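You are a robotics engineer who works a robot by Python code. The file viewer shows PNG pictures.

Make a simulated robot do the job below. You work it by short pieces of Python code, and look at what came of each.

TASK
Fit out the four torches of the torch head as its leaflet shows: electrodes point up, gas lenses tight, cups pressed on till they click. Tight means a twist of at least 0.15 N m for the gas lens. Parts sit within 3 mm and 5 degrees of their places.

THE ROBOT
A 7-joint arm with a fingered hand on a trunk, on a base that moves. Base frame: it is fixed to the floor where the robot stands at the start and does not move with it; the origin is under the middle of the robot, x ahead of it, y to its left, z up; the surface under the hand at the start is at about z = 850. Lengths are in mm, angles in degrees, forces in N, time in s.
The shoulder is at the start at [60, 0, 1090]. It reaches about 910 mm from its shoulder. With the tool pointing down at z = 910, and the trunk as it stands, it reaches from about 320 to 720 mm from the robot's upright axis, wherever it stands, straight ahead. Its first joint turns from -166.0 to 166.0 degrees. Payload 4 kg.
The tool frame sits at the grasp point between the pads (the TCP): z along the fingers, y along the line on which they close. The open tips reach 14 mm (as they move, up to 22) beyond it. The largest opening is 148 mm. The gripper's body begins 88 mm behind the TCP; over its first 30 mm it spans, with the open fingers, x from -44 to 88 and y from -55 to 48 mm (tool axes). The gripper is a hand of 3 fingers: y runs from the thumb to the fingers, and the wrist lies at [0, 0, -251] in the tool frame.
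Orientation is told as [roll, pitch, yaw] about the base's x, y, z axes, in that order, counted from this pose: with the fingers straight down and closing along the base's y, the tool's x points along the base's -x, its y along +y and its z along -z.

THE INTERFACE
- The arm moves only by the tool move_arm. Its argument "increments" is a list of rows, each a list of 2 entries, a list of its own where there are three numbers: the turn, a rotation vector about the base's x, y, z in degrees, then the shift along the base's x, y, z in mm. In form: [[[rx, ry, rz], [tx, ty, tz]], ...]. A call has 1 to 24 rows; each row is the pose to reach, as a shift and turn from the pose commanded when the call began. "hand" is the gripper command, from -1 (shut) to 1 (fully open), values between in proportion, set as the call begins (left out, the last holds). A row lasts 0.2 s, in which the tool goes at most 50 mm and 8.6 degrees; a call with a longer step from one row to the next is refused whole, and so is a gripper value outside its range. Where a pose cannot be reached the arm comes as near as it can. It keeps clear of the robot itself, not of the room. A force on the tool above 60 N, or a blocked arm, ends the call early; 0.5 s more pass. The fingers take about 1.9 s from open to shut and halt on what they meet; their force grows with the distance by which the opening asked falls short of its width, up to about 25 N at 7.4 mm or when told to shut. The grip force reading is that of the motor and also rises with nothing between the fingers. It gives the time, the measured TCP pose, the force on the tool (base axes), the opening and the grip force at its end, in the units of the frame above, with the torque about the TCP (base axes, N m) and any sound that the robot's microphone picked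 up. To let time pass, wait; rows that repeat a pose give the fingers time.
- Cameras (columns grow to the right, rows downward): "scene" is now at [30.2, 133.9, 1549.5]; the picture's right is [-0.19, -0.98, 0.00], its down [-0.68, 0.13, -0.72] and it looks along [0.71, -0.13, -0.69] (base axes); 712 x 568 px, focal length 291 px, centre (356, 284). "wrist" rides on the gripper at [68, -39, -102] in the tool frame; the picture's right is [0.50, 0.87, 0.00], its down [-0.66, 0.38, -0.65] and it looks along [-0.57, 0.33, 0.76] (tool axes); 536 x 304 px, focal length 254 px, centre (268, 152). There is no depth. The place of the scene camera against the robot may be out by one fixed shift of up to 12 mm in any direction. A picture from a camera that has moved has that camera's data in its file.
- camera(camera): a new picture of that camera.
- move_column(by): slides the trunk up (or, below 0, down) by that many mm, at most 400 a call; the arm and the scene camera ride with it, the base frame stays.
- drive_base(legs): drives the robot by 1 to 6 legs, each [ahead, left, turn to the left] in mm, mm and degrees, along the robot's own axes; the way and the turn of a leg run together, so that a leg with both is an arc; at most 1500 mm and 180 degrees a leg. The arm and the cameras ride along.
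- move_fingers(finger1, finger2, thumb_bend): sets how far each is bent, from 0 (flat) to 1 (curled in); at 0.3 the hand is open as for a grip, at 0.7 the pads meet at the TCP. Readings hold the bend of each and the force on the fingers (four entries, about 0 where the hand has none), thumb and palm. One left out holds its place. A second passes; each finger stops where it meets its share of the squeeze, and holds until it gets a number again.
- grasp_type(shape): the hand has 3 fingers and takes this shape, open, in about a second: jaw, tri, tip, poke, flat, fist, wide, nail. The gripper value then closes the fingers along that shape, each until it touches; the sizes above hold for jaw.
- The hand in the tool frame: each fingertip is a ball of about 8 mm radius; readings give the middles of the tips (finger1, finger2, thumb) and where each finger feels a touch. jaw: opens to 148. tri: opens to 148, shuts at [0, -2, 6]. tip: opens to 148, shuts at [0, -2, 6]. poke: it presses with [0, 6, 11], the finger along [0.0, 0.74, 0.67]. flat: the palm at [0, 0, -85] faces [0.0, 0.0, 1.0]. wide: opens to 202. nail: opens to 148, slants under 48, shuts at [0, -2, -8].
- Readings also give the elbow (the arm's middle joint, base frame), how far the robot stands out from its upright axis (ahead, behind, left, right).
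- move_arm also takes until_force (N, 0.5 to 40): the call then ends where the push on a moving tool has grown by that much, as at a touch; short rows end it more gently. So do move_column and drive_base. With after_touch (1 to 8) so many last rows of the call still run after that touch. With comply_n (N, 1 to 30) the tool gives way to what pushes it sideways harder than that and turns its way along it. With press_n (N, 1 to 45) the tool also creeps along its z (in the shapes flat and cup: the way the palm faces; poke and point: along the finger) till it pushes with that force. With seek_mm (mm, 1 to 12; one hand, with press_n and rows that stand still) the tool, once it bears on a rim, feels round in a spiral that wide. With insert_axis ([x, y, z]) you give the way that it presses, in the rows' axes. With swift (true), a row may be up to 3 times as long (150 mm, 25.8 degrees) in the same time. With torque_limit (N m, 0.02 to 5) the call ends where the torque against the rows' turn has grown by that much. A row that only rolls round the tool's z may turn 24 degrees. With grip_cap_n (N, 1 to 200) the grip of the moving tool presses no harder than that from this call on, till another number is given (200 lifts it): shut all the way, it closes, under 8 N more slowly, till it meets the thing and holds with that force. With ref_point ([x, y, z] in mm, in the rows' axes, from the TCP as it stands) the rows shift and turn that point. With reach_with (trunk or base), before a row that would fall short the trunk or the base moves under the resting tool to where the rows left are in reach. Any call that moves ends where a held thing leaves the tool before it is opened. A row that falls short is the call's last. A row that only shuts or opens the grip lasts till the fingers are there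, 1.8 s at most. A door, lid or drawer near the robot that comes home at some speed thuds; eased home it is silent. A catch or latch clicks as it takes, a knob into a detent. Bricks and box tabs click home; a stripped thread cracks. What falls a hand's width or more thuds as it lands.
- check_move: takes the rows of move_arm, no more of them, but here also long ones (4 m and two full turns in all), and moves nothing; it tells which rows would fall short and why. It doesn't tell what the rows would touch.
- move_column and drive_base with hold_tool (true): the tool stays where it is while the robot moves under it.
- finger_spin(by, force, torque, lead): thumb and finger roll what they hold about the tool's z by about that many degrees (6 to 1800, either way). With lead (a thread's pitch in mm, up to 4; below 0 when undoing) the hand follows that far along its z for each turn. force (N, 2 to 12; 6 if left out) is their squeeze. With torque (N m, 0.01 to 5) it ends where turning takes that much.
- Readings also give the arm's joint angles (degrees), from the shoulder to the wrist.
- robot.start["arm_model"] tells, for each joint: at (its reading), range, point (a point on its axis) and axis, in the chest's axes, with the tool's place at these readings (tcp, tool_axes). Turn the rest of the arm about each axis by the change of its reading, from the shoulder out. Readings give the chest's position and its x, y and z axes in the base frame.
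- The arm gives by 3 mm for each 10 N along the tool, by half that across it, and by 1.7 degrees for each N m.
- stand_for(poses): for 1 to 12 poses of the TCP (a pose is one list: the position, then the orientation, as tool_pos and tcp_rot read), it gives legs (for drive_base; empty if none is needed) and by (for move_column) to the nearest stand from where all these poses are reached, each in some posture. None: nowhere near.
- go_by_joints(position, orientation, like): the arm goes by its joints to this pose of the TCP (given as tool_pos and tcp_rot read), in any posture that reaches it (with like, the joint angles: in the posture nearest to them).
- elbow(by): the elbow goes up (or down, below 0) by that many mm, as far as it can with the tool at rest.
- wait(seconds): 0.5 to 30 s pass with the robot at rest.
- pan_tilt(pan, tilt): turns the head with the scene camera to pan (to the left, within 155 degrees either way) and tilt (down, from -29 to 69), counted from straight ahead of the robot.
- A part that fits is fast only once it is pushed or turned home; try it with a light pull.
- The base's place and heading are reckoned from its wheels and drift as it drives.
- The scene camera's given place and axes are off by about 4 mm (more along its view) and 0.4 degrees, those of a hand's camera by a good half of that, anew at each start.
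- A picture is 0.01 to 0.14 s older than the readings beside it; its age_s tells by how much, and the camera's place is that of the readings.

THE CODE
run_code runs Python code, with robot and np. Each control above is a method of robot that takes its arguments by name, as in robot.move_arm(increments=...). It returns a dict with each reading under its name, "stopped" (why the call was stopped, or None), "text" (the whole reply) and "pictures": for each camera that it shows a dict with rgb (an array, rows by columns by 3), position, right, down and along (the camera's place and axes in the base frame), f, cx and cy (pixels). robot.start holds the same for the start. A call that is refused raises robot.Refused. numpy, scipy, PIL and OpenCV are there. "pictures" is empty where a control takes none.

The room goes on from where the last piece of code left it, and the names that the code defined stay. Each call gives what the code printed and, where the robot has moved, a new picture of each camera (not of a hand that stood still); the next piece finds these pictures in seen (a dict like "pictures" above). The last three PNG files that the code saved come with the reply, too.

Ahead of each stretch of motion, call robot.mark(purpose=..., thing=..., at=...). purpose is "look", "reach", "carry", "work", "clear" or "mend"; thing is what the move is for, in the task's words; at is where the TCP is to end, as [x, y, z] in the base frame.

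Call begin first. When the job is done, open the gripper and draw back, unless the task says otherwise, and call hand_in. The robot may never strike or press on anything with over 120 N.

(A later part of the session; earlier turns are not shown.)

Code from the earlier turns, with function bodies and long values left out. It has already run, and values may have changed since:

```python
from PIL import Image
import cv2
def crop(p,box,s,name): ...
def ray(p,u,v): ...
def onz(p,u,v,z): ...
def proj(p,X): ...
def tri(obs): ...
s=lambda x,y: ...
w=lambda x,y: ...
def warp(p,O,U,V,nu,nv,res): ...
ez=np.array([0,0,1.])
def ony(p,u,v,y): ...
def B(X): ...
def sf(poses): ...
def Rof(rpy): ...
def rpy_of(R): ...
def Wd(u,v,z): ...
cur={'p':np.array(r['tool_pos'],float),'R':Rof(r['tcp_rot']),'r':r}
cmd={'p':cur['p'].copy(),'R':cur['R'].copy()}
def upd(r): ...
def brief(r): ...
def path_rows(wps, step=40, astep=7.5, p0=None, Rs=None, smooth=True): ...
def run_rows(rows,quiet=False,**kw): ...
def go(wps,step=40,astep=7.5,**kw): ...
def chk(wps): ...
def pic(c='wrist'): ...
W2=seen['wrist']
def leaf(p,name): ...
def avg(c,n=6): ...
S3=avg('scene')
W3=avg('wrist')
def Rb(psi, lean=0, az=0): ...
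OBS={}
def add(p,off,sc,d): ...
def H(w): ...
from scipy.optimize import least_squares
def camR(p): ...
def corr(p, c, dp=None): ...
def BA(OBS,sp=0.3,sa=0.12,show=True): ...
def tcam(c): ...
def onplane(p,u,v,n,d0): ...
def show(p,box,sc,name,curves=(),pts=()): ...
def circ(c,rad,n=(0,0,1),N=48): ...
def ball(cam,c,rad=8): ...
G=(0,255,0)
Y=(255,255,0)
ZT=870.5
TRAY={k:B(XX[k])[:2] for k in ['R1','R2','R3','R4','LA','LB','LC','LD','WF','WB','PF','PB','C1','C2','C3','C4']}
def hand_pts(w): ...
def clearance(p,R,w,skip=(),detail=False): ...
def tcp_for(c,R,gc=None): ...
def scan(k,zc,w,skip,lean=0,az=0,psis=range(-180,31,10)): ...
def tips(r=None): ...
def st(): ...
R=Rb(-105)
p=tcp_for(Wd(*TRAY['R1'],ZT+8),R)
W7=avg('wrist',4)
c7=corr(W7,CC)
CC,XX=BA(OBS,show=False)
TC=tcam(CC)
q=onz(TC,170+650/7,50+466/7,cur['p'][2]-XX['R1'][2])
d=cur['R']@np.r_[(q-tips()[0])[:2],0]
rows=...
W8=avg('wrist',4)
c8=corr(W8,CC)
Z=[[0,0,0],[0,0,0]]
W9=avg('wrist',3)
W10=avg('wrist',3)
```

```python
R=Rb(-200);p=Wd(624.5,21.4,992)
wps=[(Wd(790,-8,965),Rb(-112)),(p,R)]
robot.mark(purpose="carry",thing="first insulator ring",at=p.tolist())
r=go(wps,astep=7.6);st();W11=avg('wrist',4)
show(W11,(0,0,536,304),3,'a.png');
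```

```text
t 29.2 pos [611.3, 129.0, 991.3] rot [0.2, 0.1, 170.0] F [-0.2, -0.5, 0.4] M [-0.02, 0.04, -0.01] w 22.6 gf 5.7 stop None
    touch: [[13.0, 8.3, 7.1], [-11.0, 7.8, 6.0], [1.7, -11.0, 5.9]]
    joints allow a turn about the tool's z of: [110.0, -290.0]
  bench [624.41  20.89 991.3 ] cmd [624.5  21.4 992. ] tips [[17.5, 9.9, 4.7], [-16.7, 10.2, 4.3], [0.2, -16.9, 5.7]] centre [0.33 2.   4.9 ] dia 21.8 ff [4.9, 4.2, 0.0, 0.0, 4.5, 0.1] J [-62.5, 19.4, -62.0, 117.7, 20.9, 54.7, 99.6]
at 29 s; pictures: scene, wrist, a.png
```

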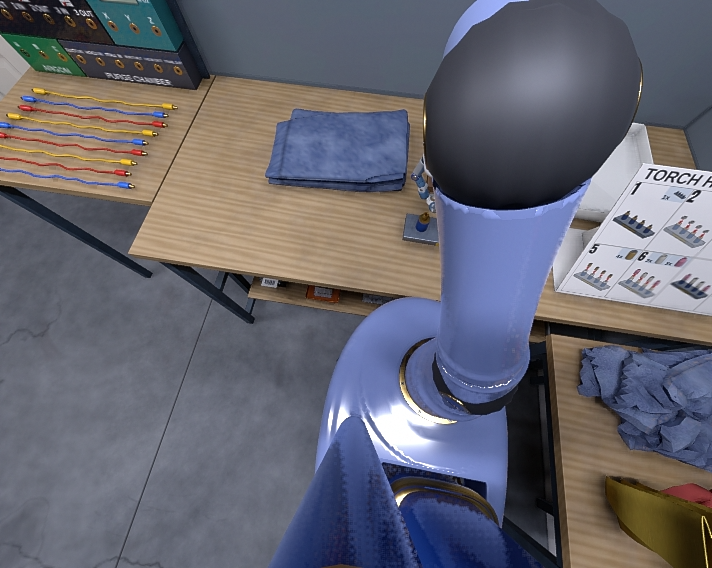

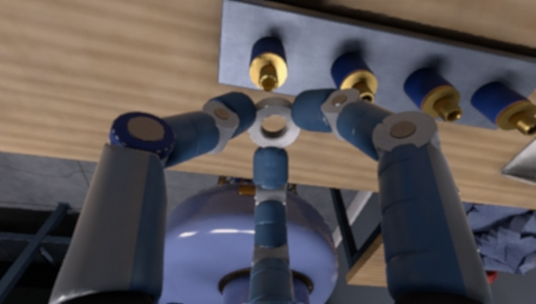

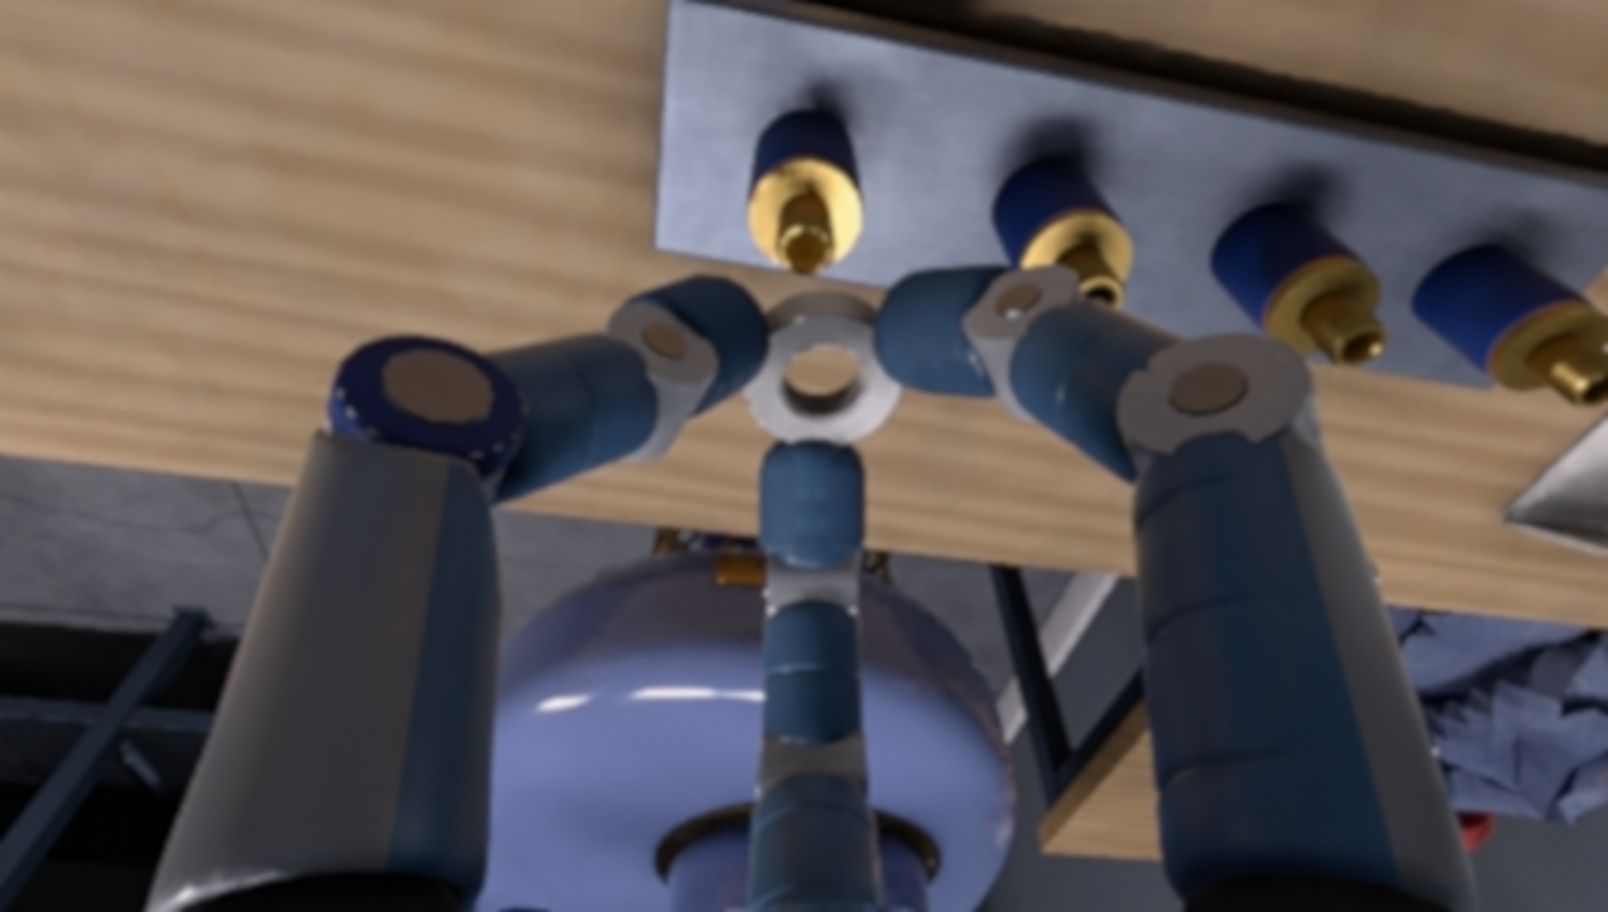

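```python
W11g=dict(W11);W11g['rgb']=255*(W11['rgb']/255)**0.7
show(W11g,(150,160,360,304),7,'a.png');show(S3,(300,280,530,540),5,'b.png')
c11=corr(W11,CC)
show(W11,(230,25,400,160),9,'c.png',[(c11,circ(XX[k],6),G) for k in('T1','T2')]);
```

```text
at 29 s; pictures: a.png, b.png, c.png
```

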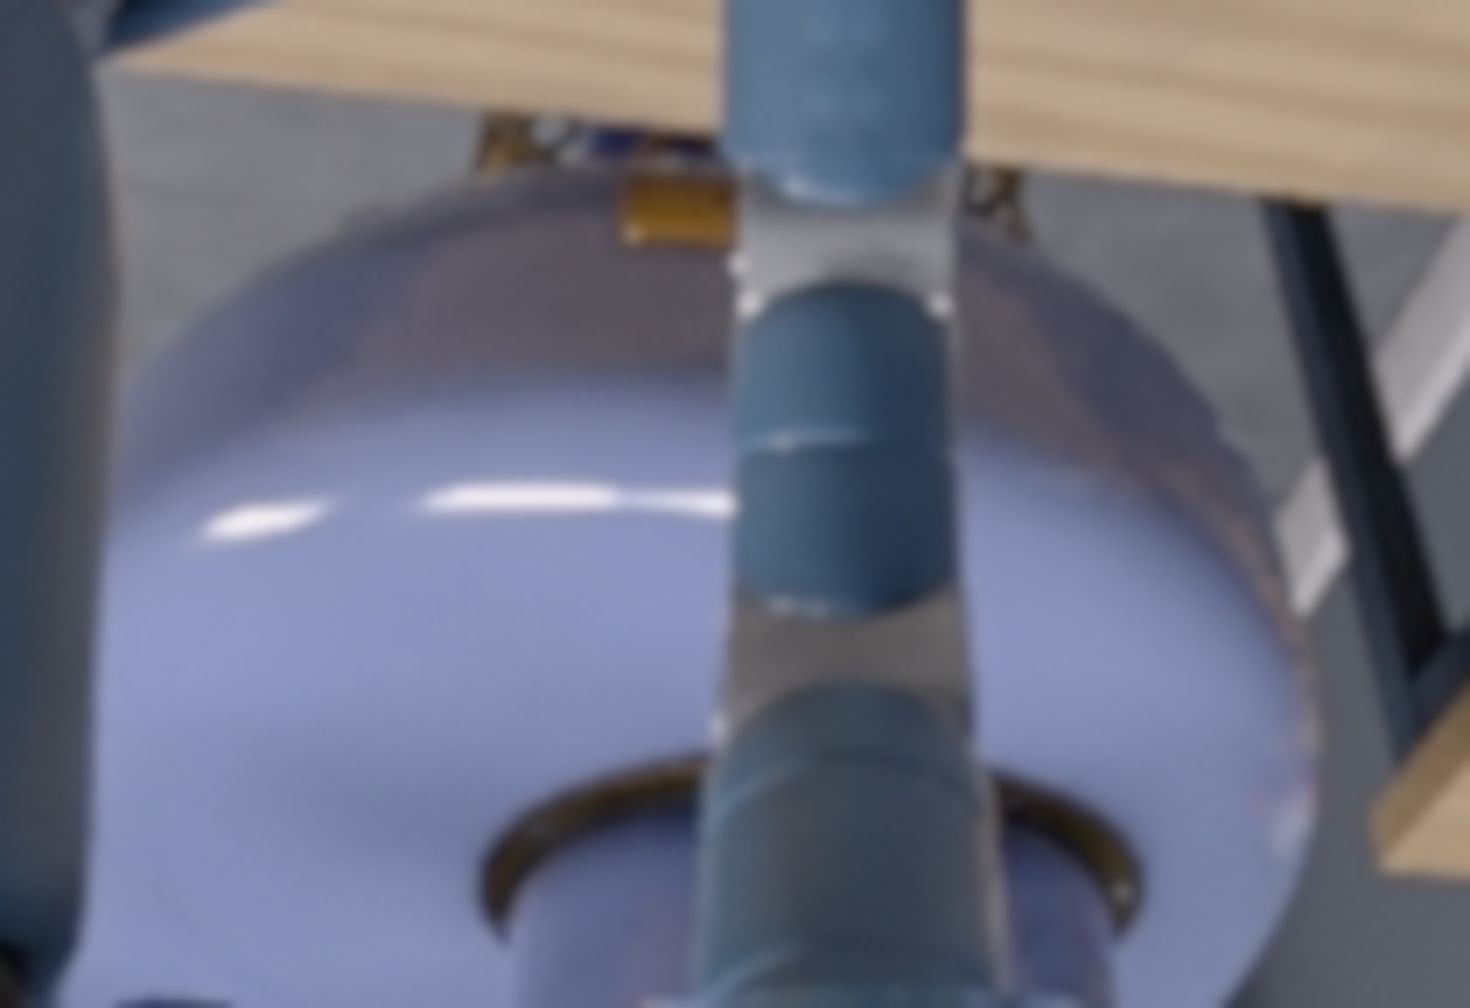

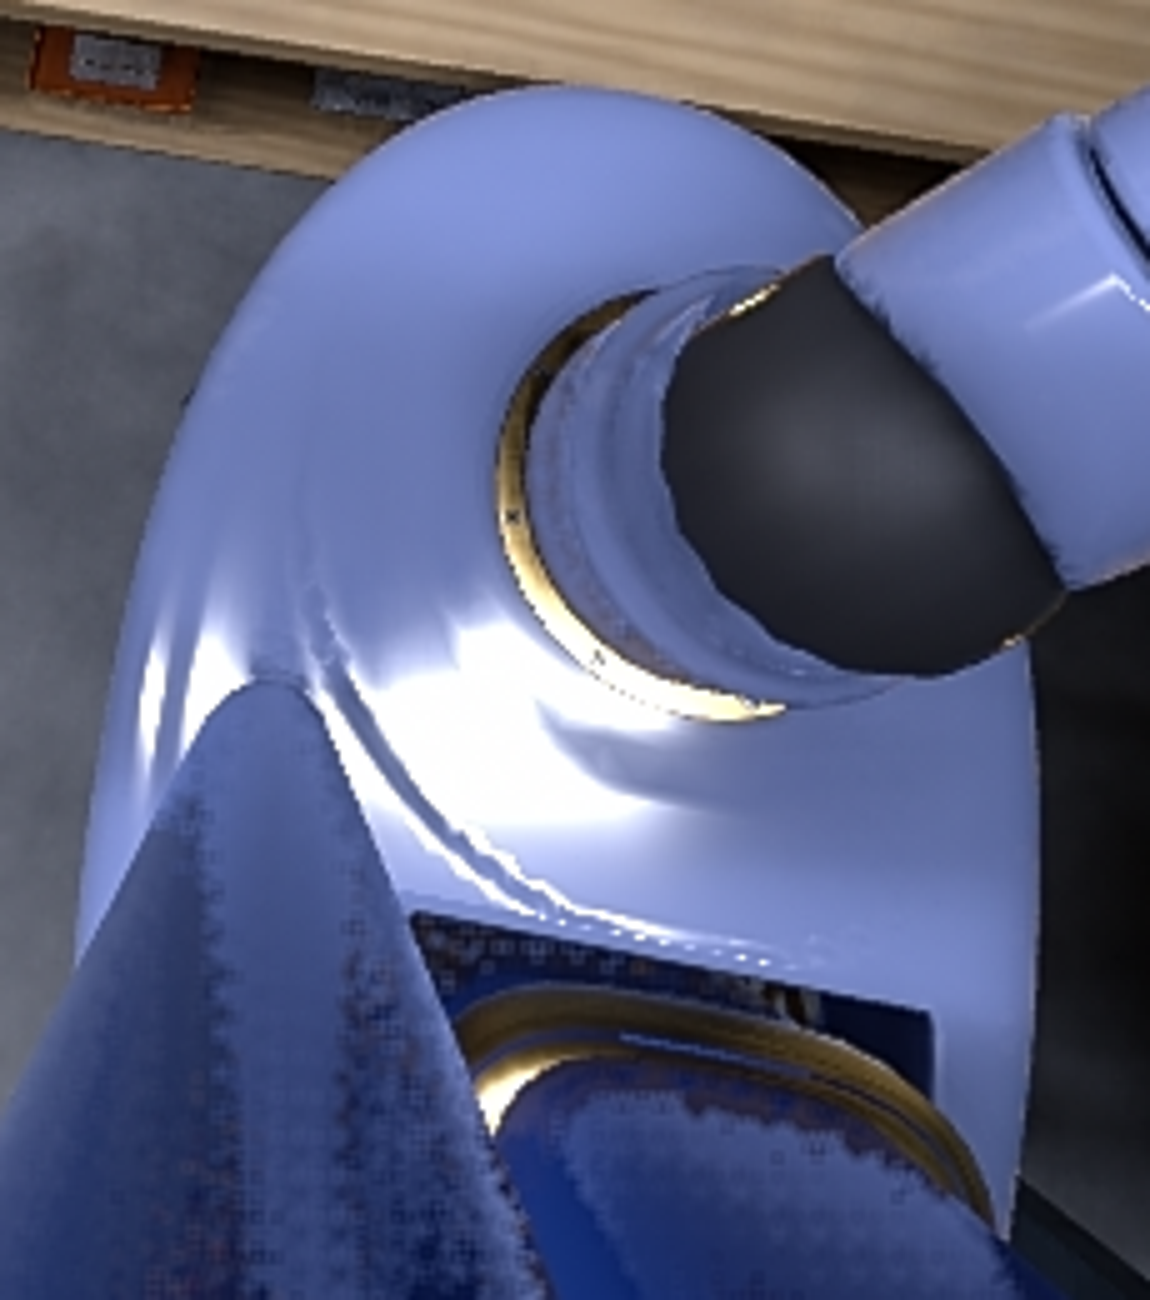

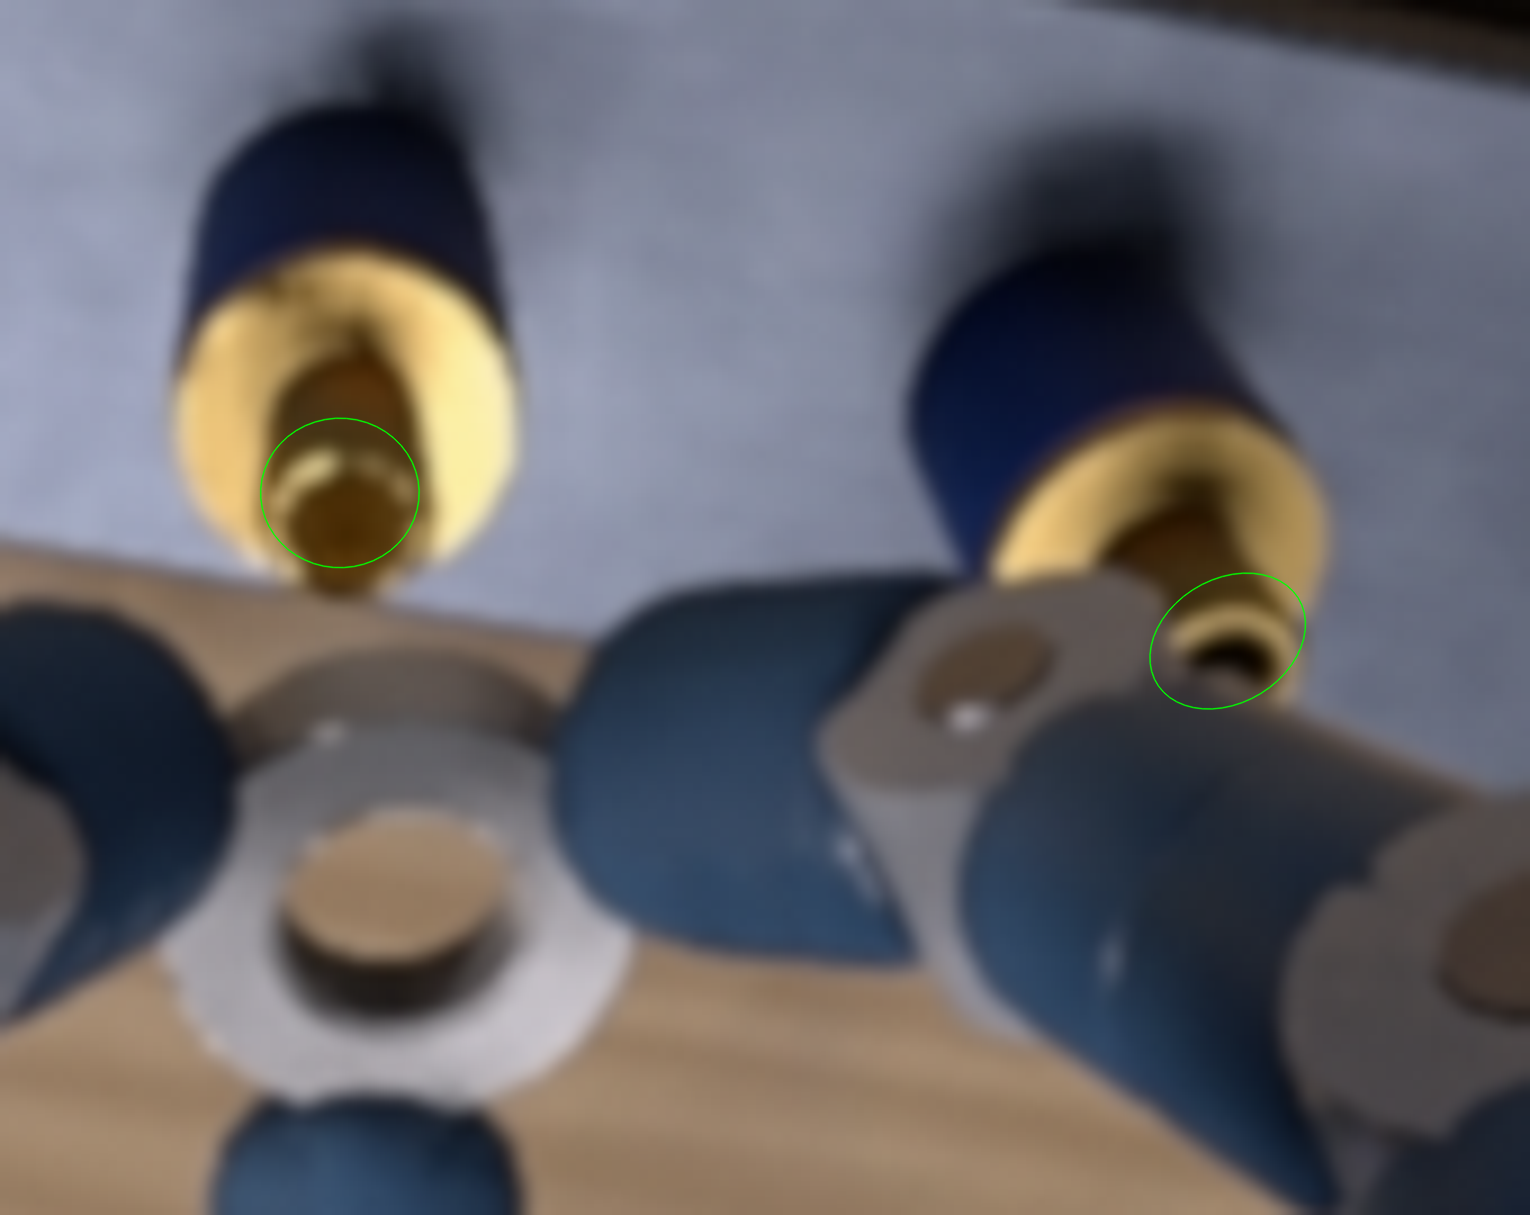

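```python
add(W11,(230,25),9,dict(T1=(345,523),S1=(346,420),T2=(1228,665)))
add(W11,(0,0),3,dict(T3=(1360,346)))
OBS['T1'][1]=(W3,270+1208/9,40+540/9);OBS['T2'][1]=(W3,270+373/9,40+540/9)
add(W3,(270,40),9,dict(S1=(1123,432)))
add(W2,(160,0),6,dict(S1=(1281,303)))
add(W8,(170,50),7,dict(R1=(693,517),C1=(1105,741),LA=(168,1085),C2=(892,1131)))
CC,XX=BA(OBS,sp=0.6,sa=0.15);TC=tcam(CC)
print('ring in tool',onz(TC,274.2,127.0,4.5),'ring on tray in tool',onz(TC,269.0,123.9,4.5))
for k,px in(('T1',(230+345/9,25+523/9)),('S1',(230+346/9,25+420/9))):
    print(k,onz(TC,*px,cur['p'][2]-XX[k][2]))
```

```text
cam [-1.91  1.71  1.31 -0.08  0.02  0.24 -0.  ] [0.76 2.14 2.41 0.14 0.16 0.19 0.  ] rms 0.5102278538488335
[ 0.09 -0.01  0.06 -0.01 -0.02 -0.08]
[-0.13 -0.09 -0.05 -0.04 -0.09 -0.02]
[ 0.42  0.74 -0.24  0.06  0.08  0.08]
[-0.11 -0.55 -0.01  0.09 -0.   -0.12]
[-0.47  0.01  0.72 -0.01 -0.04 -0.09]
[ 0.13 -0.47 -0.12 -0.02  0.03  0.09]
[-0.04  0.57 -0.29 -0.03 -0.02  0.06]
[ 0.08 -0.02  0.15 -0.03 -0.01  0.02]
R1 [807.01  -8.65 880.97] [0.62 0.5  3.29]
R2 [878.17 -47.78 880.91] [0.83 0.67 3.33]
R3 [910.37 -91.99 880.97] [1.03 0.86 3.36]
R4 [915.17  -3.53 879.34] [2.46 1.18 4.39]
LA [777.02 -60.67 900.16] [0.56 0.54 3.21]
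LB [ 790.47 -161.95  899.96] [0.66 0.75 3.24]
LC [ 894.94 -166.55  899.47] [1.23 0.95 3.39]
LD [965.91   6.42 897.69] [3.02 1.34 4.04]
WF [ 801.88 -103.2   914.62] [0.6  0.68 3.24]
WB [956.32 -43.38 915.21] [1.33 0.88 3.36]
PF [867.06  -8.79 915.67] [0.88 0.62 3.3 ]
PB [958.53 -97.14 915.53] [1.31 0.98 3.33]
T1 [623.55  21.35 932.75] [0.52 0.58 3.47]
T2 [623.2  -50.23 932.46] [0.45 0.49 3.43]
trFL [759.7   16.43 871.54] [0.85 0.74 3.64]
trFR [ 763.33 -191.14  870.77] [1.34 1.32 3.71]
trBR [1019.75 -186.26  871.94] [4.93 1.8  4.67]
trBL [1018.21   22.08  870.94] [9.29 4.12 8.71]
E4t [ 989.76 -157.07  918.89] [2.77 1.53 3.73]
E3t [ 988.9  -107.64  917.81] [2.85 1.63 3.67]
E2t [988.72 -58.47 917.67] [3.08 1.25 3.88]
E1t [981.41  -9.66 922.85] [5.36 2.11 4.86]
E4b [ 990.58 -157.3   872.8 ] [2.47 1.53 3.72]
T3 [ 621.42 -120.83  932.94] [0.62 0.82 3.45]
C1 [838.72 -11.84 893.08] [0.74 0.57 3.29]
C4 [ 841.86 -160.88  892.46] [0.79 0.87 3.28]
C2 [840.24 -61.69 892.24] [0.7  0.72 3.27]
C3 [ 840.88 -111.21  892.98] [0.83 0.89 3.34]
S1 [623.36  21.19 913.4 ] [0.53 0.59 3.53]
ring in tool [1.54 0.76 4.5 ] ring on tray in tool [ 1.88 -2.51  4.5 ]
T1 [-1.52 -0.72 58.55]
S1 [-1.68 -0.45 77.9 ]
at 29 s; pictures: none, as the robot has not moved
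```

```python
d=cur['R']@np.array([-2.9,-1.0,0]);tgt=cmd['p']+d;tgt[2]=952
robot.mark(purpose="carry",thing="first insulator ring",at=[tgt[0],tgt[1],928])
r=go([(tgt,cmd['R'])],step=14);st();W12=avg('wrist',4)
def torch_curves(cam,top,col=G):
    top=np.array(top,float)
    return [(cam,circ(top,6),col),(cam,circ(top,3.5),col),(cam,circ(top-[0,0,19.3],14),Y),(cam,circ(top-[0,0,19.3],6.3),Y),(cam,circ(top-[0,0,57],14),Y)]
c=corr(W12,CC)
show(W12,(210,40,350,170),9,'a.png',torch_curves(c,XX['T1']));
```

```text
t 30.3 pos [609.2, 130.6, 950.1] rot [0.3, 0.0, 170.1] F [0.4, 1.1, -0.7] M [-0.01, -0.01, -0.02] w 22.6 gf 5.0 stop None
    touch: [[12.6, 8.3, 6.8], [-10.7, 8.0, 5.8], [1.2, -11.2, 5.8]]
    joints allow a turn about the tool's z of: [110.0, -290.0]
  bench [622.62  22.83 950.1 ] cmd [622.12  23.33 952.  ] tips [[17.5, 9.9, 4.7], [-16.7, 10.2, 4.3], [0.2, -16.9, 5.7]] centre [0.33 2.   4.9 ] dia 21.8 ff [5.1, 4.1, 0.0, 0.0, 4.6, 0.1] J [-58.2, 23.7, -57.2, 120.9, 26.3, 48.9, 95.2]
at 30 s; pictures: scene, wrist, a.png
```

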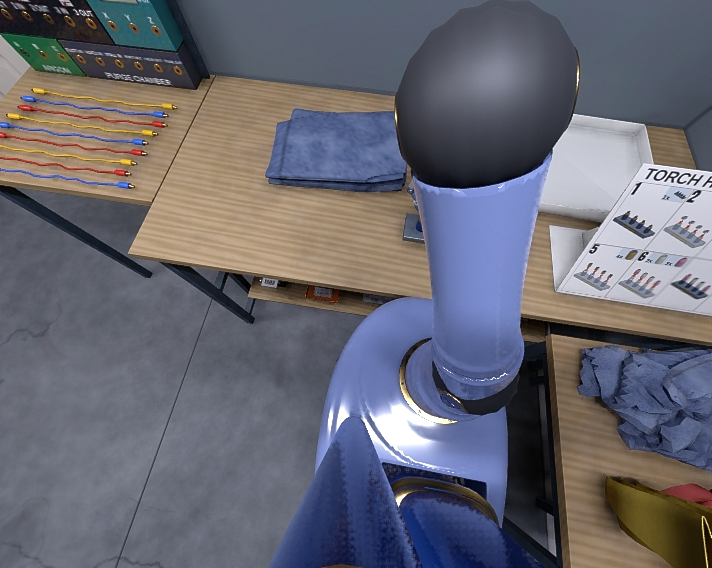

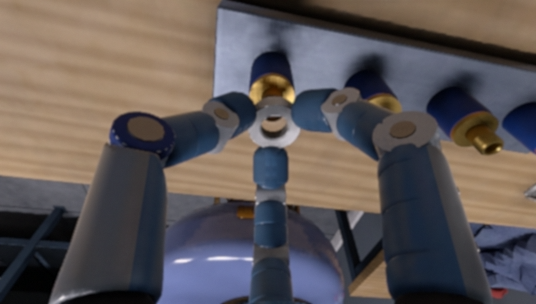

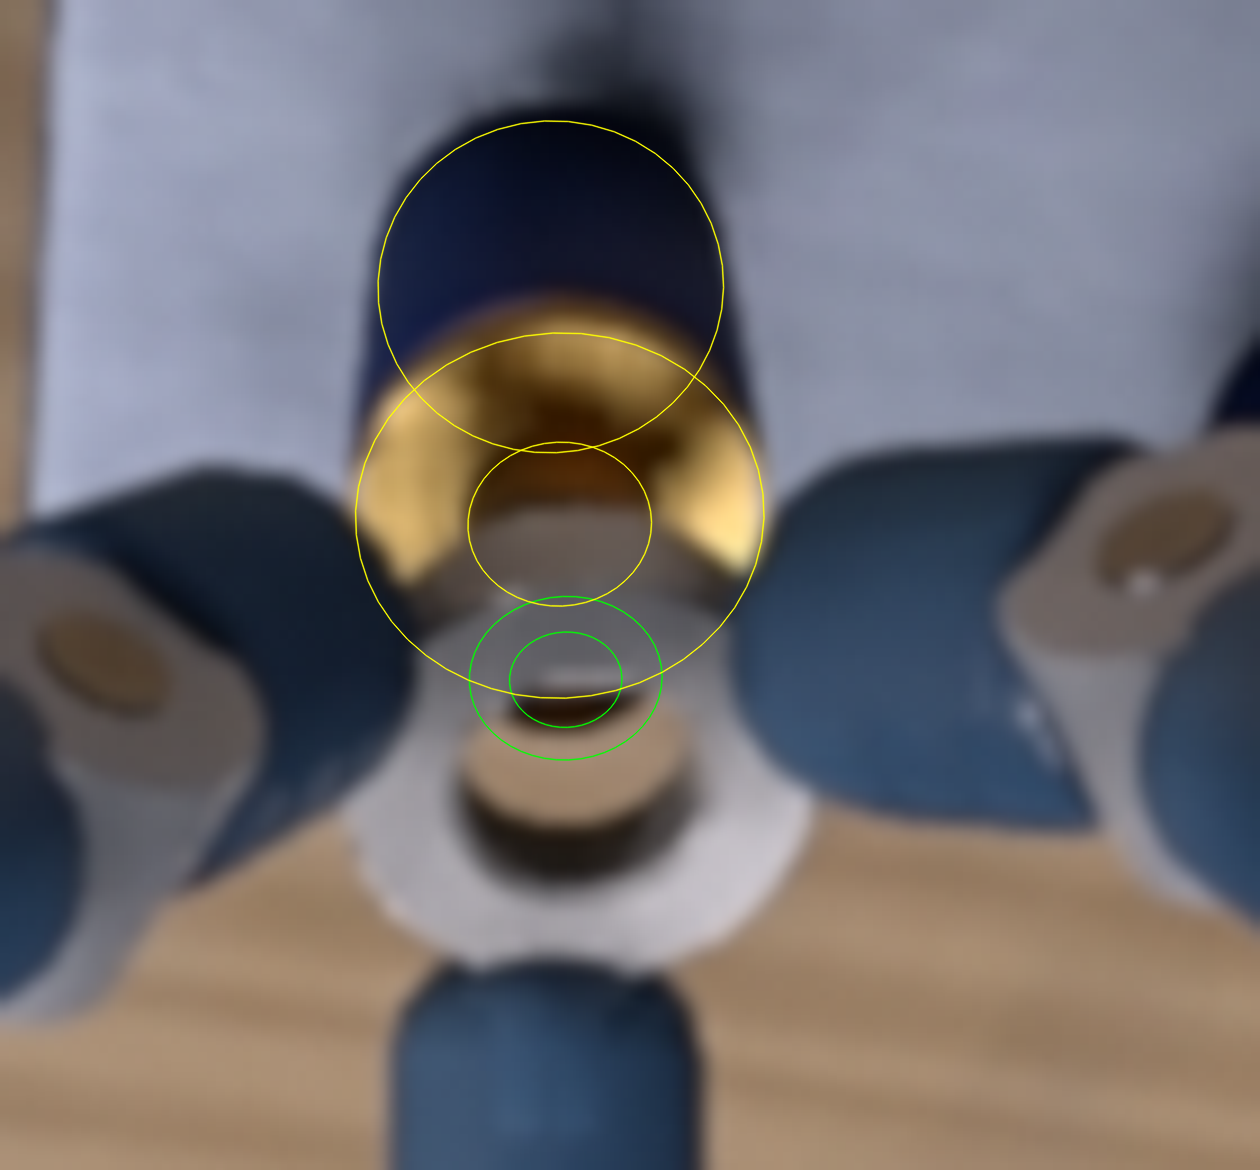

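```python
from scipy.ndimage import map_coordinates,gaussian_filter
def projN(c,X):
    d=X-c['position'];z=d@c['along']
    return np.c_[c['cx']+c['f']*(d@c['right'])/z,c['cy']+c['f']*(d@c['down'])/z]
def fmask(w,extra=0,hold=None):
    m=np.zeros((304,536),np.uint8)
    Rt=w/2+8
    for ang in (30,150,270):
        d=np.array([np.cos(np.radians(ang)),np.sin(np.radians(ang)),0]);c=np.array([0,-1,0]);k=(42-w)/2
        J=[c+d*Rt+[0,0,5.5],c+d*(Rt+13)+[0,0,-15],c+d*(Rt+25+.45*k)+[0,0,-45],c+d*42+[0,0,-90]];rad=[10,13,15,15]
        for i in range(3):
            for t in np.linspace(0,1,9):
                X=J[i]+(J[i+1]-J[i])*t;rr_=rad[i]+(rad[i+1]-rad[i])*t+extra
                C=ball(TC,X,rr_)
                if ((C-TC['position'])@TC['along']).min()>3: cv2.fillPoly(m,[np.round(projN(TC,C)).clip(-3000,3000).astype(np.int32)],1)
    for X,rr_ in (hold or []): cv2.fillPoly(m,[np.round(projN(TC,ball(TC,np.array(X,float),rr_))).astype(np.int32)],1)
    return m
def occluded(cam,X,cyls):
    o=cam['position'];d=X-o;L=np.linalg.norm(d,axis=1);d=d/L[:,None];occ=np.zeros(len(X),bool)
    for cx_,cy_,z0,z1,r_ in cyls:
        r_=r_-0.15;oc=o[:2]-[cx_,cy_];a_=(d[:,:2]**2).sum(1);b_=d[:,:2]@oc;disc=b_**2-a_*(oc@oc-r_*r_)
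        ok=disc>0;sq=np.sqrt(np.maximum(disc,0));t0=(-b_-sq)/a_;t1=(-b_+sq)/a_
        ta=(z1-0.1-o[2])/d[:,2];tb=(z0-o[2])/d[:,2]
        lo=np.maximum(t0,np.minimum(ta,tb));hi=np.minimum(np.minimum(t1,np.maximum(ta,tb)),L-0.05)
        occ|=ok&(lo<hi)
    return occ
def c_circ(c,r_,N=40):
    t=np.arange(N)*2*np.pi/N;e=np.c_[np.cos(t),np.sin(t),0*t];return np.array(c)+r_*e,np.c_[-np.sin(t),np.cos(t),0*t]
def c_line(a,b,N):
    t=(np.arange(N)+.5)/N;a=np.array(a,float);b=np.array(b,float);return a+t[:,None]*(b-a),np.tile((b-a)/np.linalg.norm(b-a),(N,1))
def c_sil(cam,c,r_,z0,z1,N=8):
    v=cam['position'][:2]-c[:2];D=np.linalg.norm(v);a0=np.arctan2(v[1],v[0]);da=np.arccos(min(r_/D,.999));out=[]
    for s_ in(1,-1):
        q=c[:2]+r_*np.array([np.cos(a0+s_*da),np.sin(a0+s_*da)]);out.append(c_line([*q,z0],[*q,z1],N))
    return out
GN=['u','v','th','pitch','rb','zs','zp','rs','zt','uf','ub','vl','vr','rr','hr']
G0=dict(u=622.3,v=-85.5,th=-0.6,pitch=71.2,rb=14,zs=913.4,zp=871,rs=6,zt=932.7,uf=-36,ub=36,vl=148,vr=-148,rr=14,hr=10)
def head_axes(g):
    a=np.radians(10+g['th']);return np.array([np.cos(a),np.sin(a),0]),np.array([-np.sin(a),np.cos(a),0]),Wd(g['u'],g['v'],0)
def torch_xy(g,i):
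    U,V,O_=head_axes(g);return O_+V*g['pitch']*(1.5-i)
def head_model(g,cam,state):
    U,V,O_=head_axes(g);cv=[];cyl=[]
    for i in range(4):
        c=torch_xy(g,i);s_=state[i]
        cyl+=[(c[0],c[1],g['zp'],g['zs'],g['rb']),(c[0],c[1],g['zs'],g['zt'],g['rs'])]
        cv+=c_sil(cam,c,g['rb'],g['zp']+2,g['zs']-2)+[c_circ(c+ez*g['zp'],g['rb']),c_circ(c+ez*g['zs'],g['rb'])]
        if s_>=1:
            cyl+=[(c[0],c[1],g['zs'],g['zs']+g['hr'],g['rr'])]
        if s_<4: cv+=[c_circ(c+ez*(g['zt']-.5),g['rs'],20)]
        if s_==4: cyl+=[(c[0],c[1],g['zs'],g['zs']+42,11)]
        if s_==5: cyl+=[(c[0],c[1],g['zs'],g['zs']+58,15)]
    P_=lambda a,b:O_+U*a+V*b+ez*g['zp']
    cv+=[c_line(P_(g['uf'],g['vl']),P_(g['uf'],g['vr']),60),c_line(P_(g['ub'],g['vl']),P_(g['ub'],g['vr']),60),c_line(P_(g['uf'],g['vl']),P_(g['ub'],g['vl']),16),c_line(P_(g['uf'],g['vr']),P_(g['ub'],g['vr']),16)]
    X=np.vstack([a for a,b in cv]);T=np.vstack([b for a,b in cv])
    rel=cam['position']-O_;use=np.ones(len(X),bool);n=len(X)-152
    use[n:n+60]=rel@U>g['uf'];use[n+60:n+120]=rel@U<g['ub'];use[n+120:n+136]=rel@V<g['vl'];use[n+136:]=rel@V>g['vr']
    return X,T,cyl,use
def prep(p):
    if 'lab' not in p:
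        p['lab']=cv2.cvtColor((np.asarray(p['rgb'],np.float32)/255),cv2.COLOR_RGB2LAB)*np.array([1,1.5,1.5],np.float32)
    return p['lab']
def find_edges(p,q,n,rng):
    lab=prep(p);s=np.arange(-rng-1,rng+1.01,0.25);tg=np.c_[-n[:,1],n[:,0]];prof=0
    for o in(-.8,0,.8):
        xy=q[:,None,:]+s[None,:,None]*n[:,None,:]+o*tg[:,None,:]-0.5
        prof=prof+np.stack([map_coordinates(lab[...,k],[xy[...,1],xy[...,0]],order=1,mode='nearest') for k in range(3)],-1)/3
    g=np.linalg.norm(prof[:,8:]-prof[:,:-8],axis=-1)/2;s=s[4:-4]
    k=np.argmax(g*np.exp(-0.5*(s/(rng*.9))**2),1);off=np.zeros(len(q));stn=np.zeros(len(q))
    for i in range(len(q)):
        j=k[i]
        while 0<j<len(s)-1 and max(g[i,j-1],g[i,j+1])>g[i,j]: j+=1 if g[i,j+1]>g[i,j-1] else -1
        if 1<j<len(s)-2:
            a,b,c=g[i,j-2],g[i,j],g[i,j+2];den=a-2*b+c
            off[i]=s[j]+(0.5*(a-c)/den*0.5 if den<-1e-6 else 0);stn[i]=b
    return off,stn
def match(p,cam,X,T,cyl,use,rng,thr=2.5):
    q=projN(cam,X);q2=projN(cam,X+0.2*T);t=q2-q;t/=np.linalg.norm(t,axis=1)[:,None]+1e-9;n=np.c_[t[:,1],-t[:,0]]
    Hh,Ww=p['rgb'].shape[:2]
    ok=use&(q[:,0]>3)&(q[:,0]<Ww-3)&(q[:,1]>3)&(q[:,1]<Hh-3)&((X-cam['position'])@cam['along']>10)
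    if cyl: ok&=~occluded(cam,X,cyl)
    idx=np.where(ok)[0]
    if p.get('mask') is not None: idx=idx[p['mask'][q[idx,1].astype(int),q[idx,0].astype(int)]==0]
    off,stn=find_edges(p,q[idx],n[idx],rng);k=stn>thr;idx=idx[k]
    return idx,q[idx]+off[k,None]*n[idx],n[idx],np.minimum(stn[k]/8,1)
def fit_head(pics,g,free,sp=0.8,sa=0.2,rngs=(6,4,2.5,2),dp0=None):
    g=dict(g);nf=len(free);x=np.r_[[g[k] for k in free],np.zeros(6*len(pics)) if dp0 is None else np.ravel(dp0)];x0=x.copy();x0[nf:]=0
    def un(x): return {**g,**dict(zip(free,x[:nf]))},[corr(p,CC,x[nf+6*i:nf+6*i+6]) for i,p in enumerate(pics)]
    for rng in rngs:
        gg,cs=un(x);M=[match(p,c,*head_model(gg,c,p['state']),rng) for p,c in zip(pics,cs)]
        def res(x):
            gg,cs=un(x);e=[]
            for p,c,(idx,q,n,wt) in zip(pics,cs,M):
                X=head_model(gg,c,p['state'])[0][idx];e.append(((projN(c,X)-q)*n).sum(1)*wt/(0.25*rng+0.2))
            d=x[nf:].reshape(-1,6);e+=[(d[:,:3]/sp).ravel(),(d[:,3:]/sa).ravel(),(x[:nf]-x0[:nf])/10]
            return np.concatenate(e)
        x=least_squares(res,x,loss='cauchy').x
    gg,cs=un(x);return gg,cs,x[nf:].reshape(-1,6),M
def show_fit(p,c,g,M,box,sc,name=None):
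    im=show(p,box,sc,None);X=head_model(g,c,p['state'])[0][M[0]]
    for a,b in zip(projN(c,X),M[1]):
        cv2.circle(im,tuple(np.round((b-box[:2])*sc).astype(int).tolist()),1,(255,0,0),-1);cv2.circle(im,tuple(np.round((a-box[:2])*sc).astype(int).tolist()),1,G,-1)
    if name: Image.fromarray(im).save(name)
    return im
for p,w_,h in((W2,148,None),(W3,148,None),(W11,24,[((1.5,1,9),17)]),(W12,24,[((1.5,1,9),17)])):
    p['state']=[0]*4;p['mask']=fmask(w_,0,h)
for p in (W2,W3):
    m=np.zeros((304,536),np.uint8);cv2.fillPoly(m,[np.array([[45,15],[125,15],[125,70],[110,150],[160,304],[15,304],[15,110]])],1);cv2.fillPoly(m,[np.array([[415,15],[500,15],[535,110],[535,304],[395,304],[435,140],[432,85],[415,60]])],1);m[205:,250:292]=1;p['mask']=m
for u,v,p in[(222,1,W11),(218,83,W11),(497,129,W11),(216,2,W12)]: print(B(onz(corr(p,CC),u,v,871)))
print(B(onz(corr(W3,CC),268,30,871)),B(onz(corr(W3,CC),268,102,871)),B(onz(corr(W2,CC),160+1447/6,222/6,871)),B(onz(corr(W2,CC),160+1255/6,440/6,871)))
im=W12['rgb'].copy();im[W12['mask']>0]*=0.5;Image.fromarray(im.astype(np.uint8)).resize((1072,608)).save('a.png')
```

```text
[655.01  62.73 871.  ]
[586.49  62.83 871.  ]
[ 583.46 -238.66  871.  ]
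[661.15  63.54 871.  ]
[589.38 -83.05 871.  ] [659.9  -83.43 871.  ] [589.77  66.04 871.  ] [659.72  65.63 871.  ]
at 30 s; pictures: a.png
```

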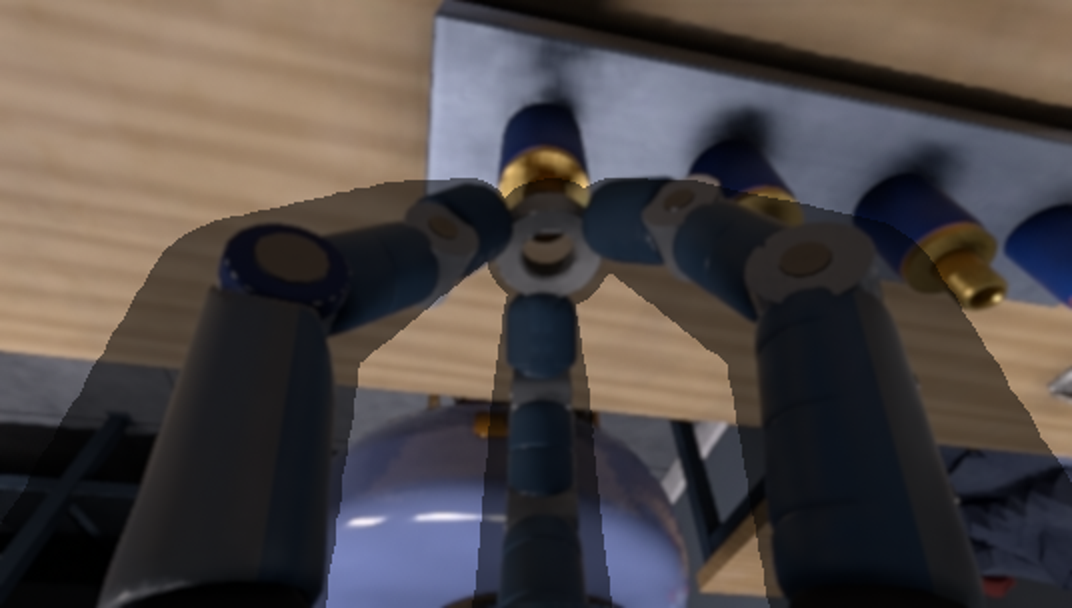

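```python
def fmask(w,extra=0,hold=None):
    m=np.zeros((304,536),np.uint8);Rt=w/2+8
    for ang in (30,150,270):
        d=np.array([np.cos(np.radians(ang)),np.sin(np.radians(ang)),0]);c=np.array([0,-1,0]);k=(42-w)/2
        J=[c+d*Rt+[0,0,5.5],c+d*(Rt+13)+[0,0,-15],c+d*(Rt+24+.35*k)+[0,0,-45],c+d*42+[0,0,-90]];rad=[10.5,12,12,12.5]
        for i in range(3):
            for t in np.linspace(0,1,9):
                X=J[i]+(J[i+1]-J[i])*t;C=ball(TC,X,rad[i]+(rad[i+1]-rad[i])*t+extra)
                if ((C-TC['position'])@TC['along']).min()>3: cv2.fillPoly(m,[np.round(projN(TC,C)).clip(-3000,3000).astype(np.int32)],1)
    for X,rr_ in (hold or []): cv2.fillPoly(m,[np.round(projN(TC,ball(TC,np.array(X,float),rr_))).astype(np.int32)],1)
    return m
for p in (W11,W12): p['mask']=fmask(23,0,[((1.5,1,9),17)])
G0.update(zp=875,uf=-35,ub=35,vl=149,vr=-149,th=-0.3,u=622.7)
PICS=[W2,W3,W11,W12]
GG,cs,dp,M=fit_head(PICS,G0,GN[:13])
print({k:round(float(v),2) for k,v in GG.items()});print(dp)
show_fit(W3,cs[1],GG,M[1],(110,15,430,115),5,'a.png');show_fit(W11,cs[2],GG,M[2],(205,0,536,145),5,'b.png');show_fit(W12,cs[3],GG,M[3],(205,0,536,165),5,'c.png');
```

```text
{'u': 622.12, 'v': -86.13, 'th': -0.71, 'pitch': 71.73, 'rb': 14.17, 'zs': 911.39, 'zp': 875.24, 'rs': 4.15, 'zt': 932.35, 'uf': -35.28, 'ub': 34.99, 'vl': 148.45, 'vr': -148.36, 'rr': 14.0, 'hr': 10.0}
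[[-0.1   0.06 -0.68 -0.23  0.03 -0.02]
 [-1.36 -0.36 -0.14 -0.31 -0.14  0.03]
 [ 1.4   0.67  0.22 -0.03  0.26  0.04]
 [ 0.11 -0.15  1.46  0.06  0.51  0.  ]]
at 30 s; pictures: a.png, b.png, c.png
```

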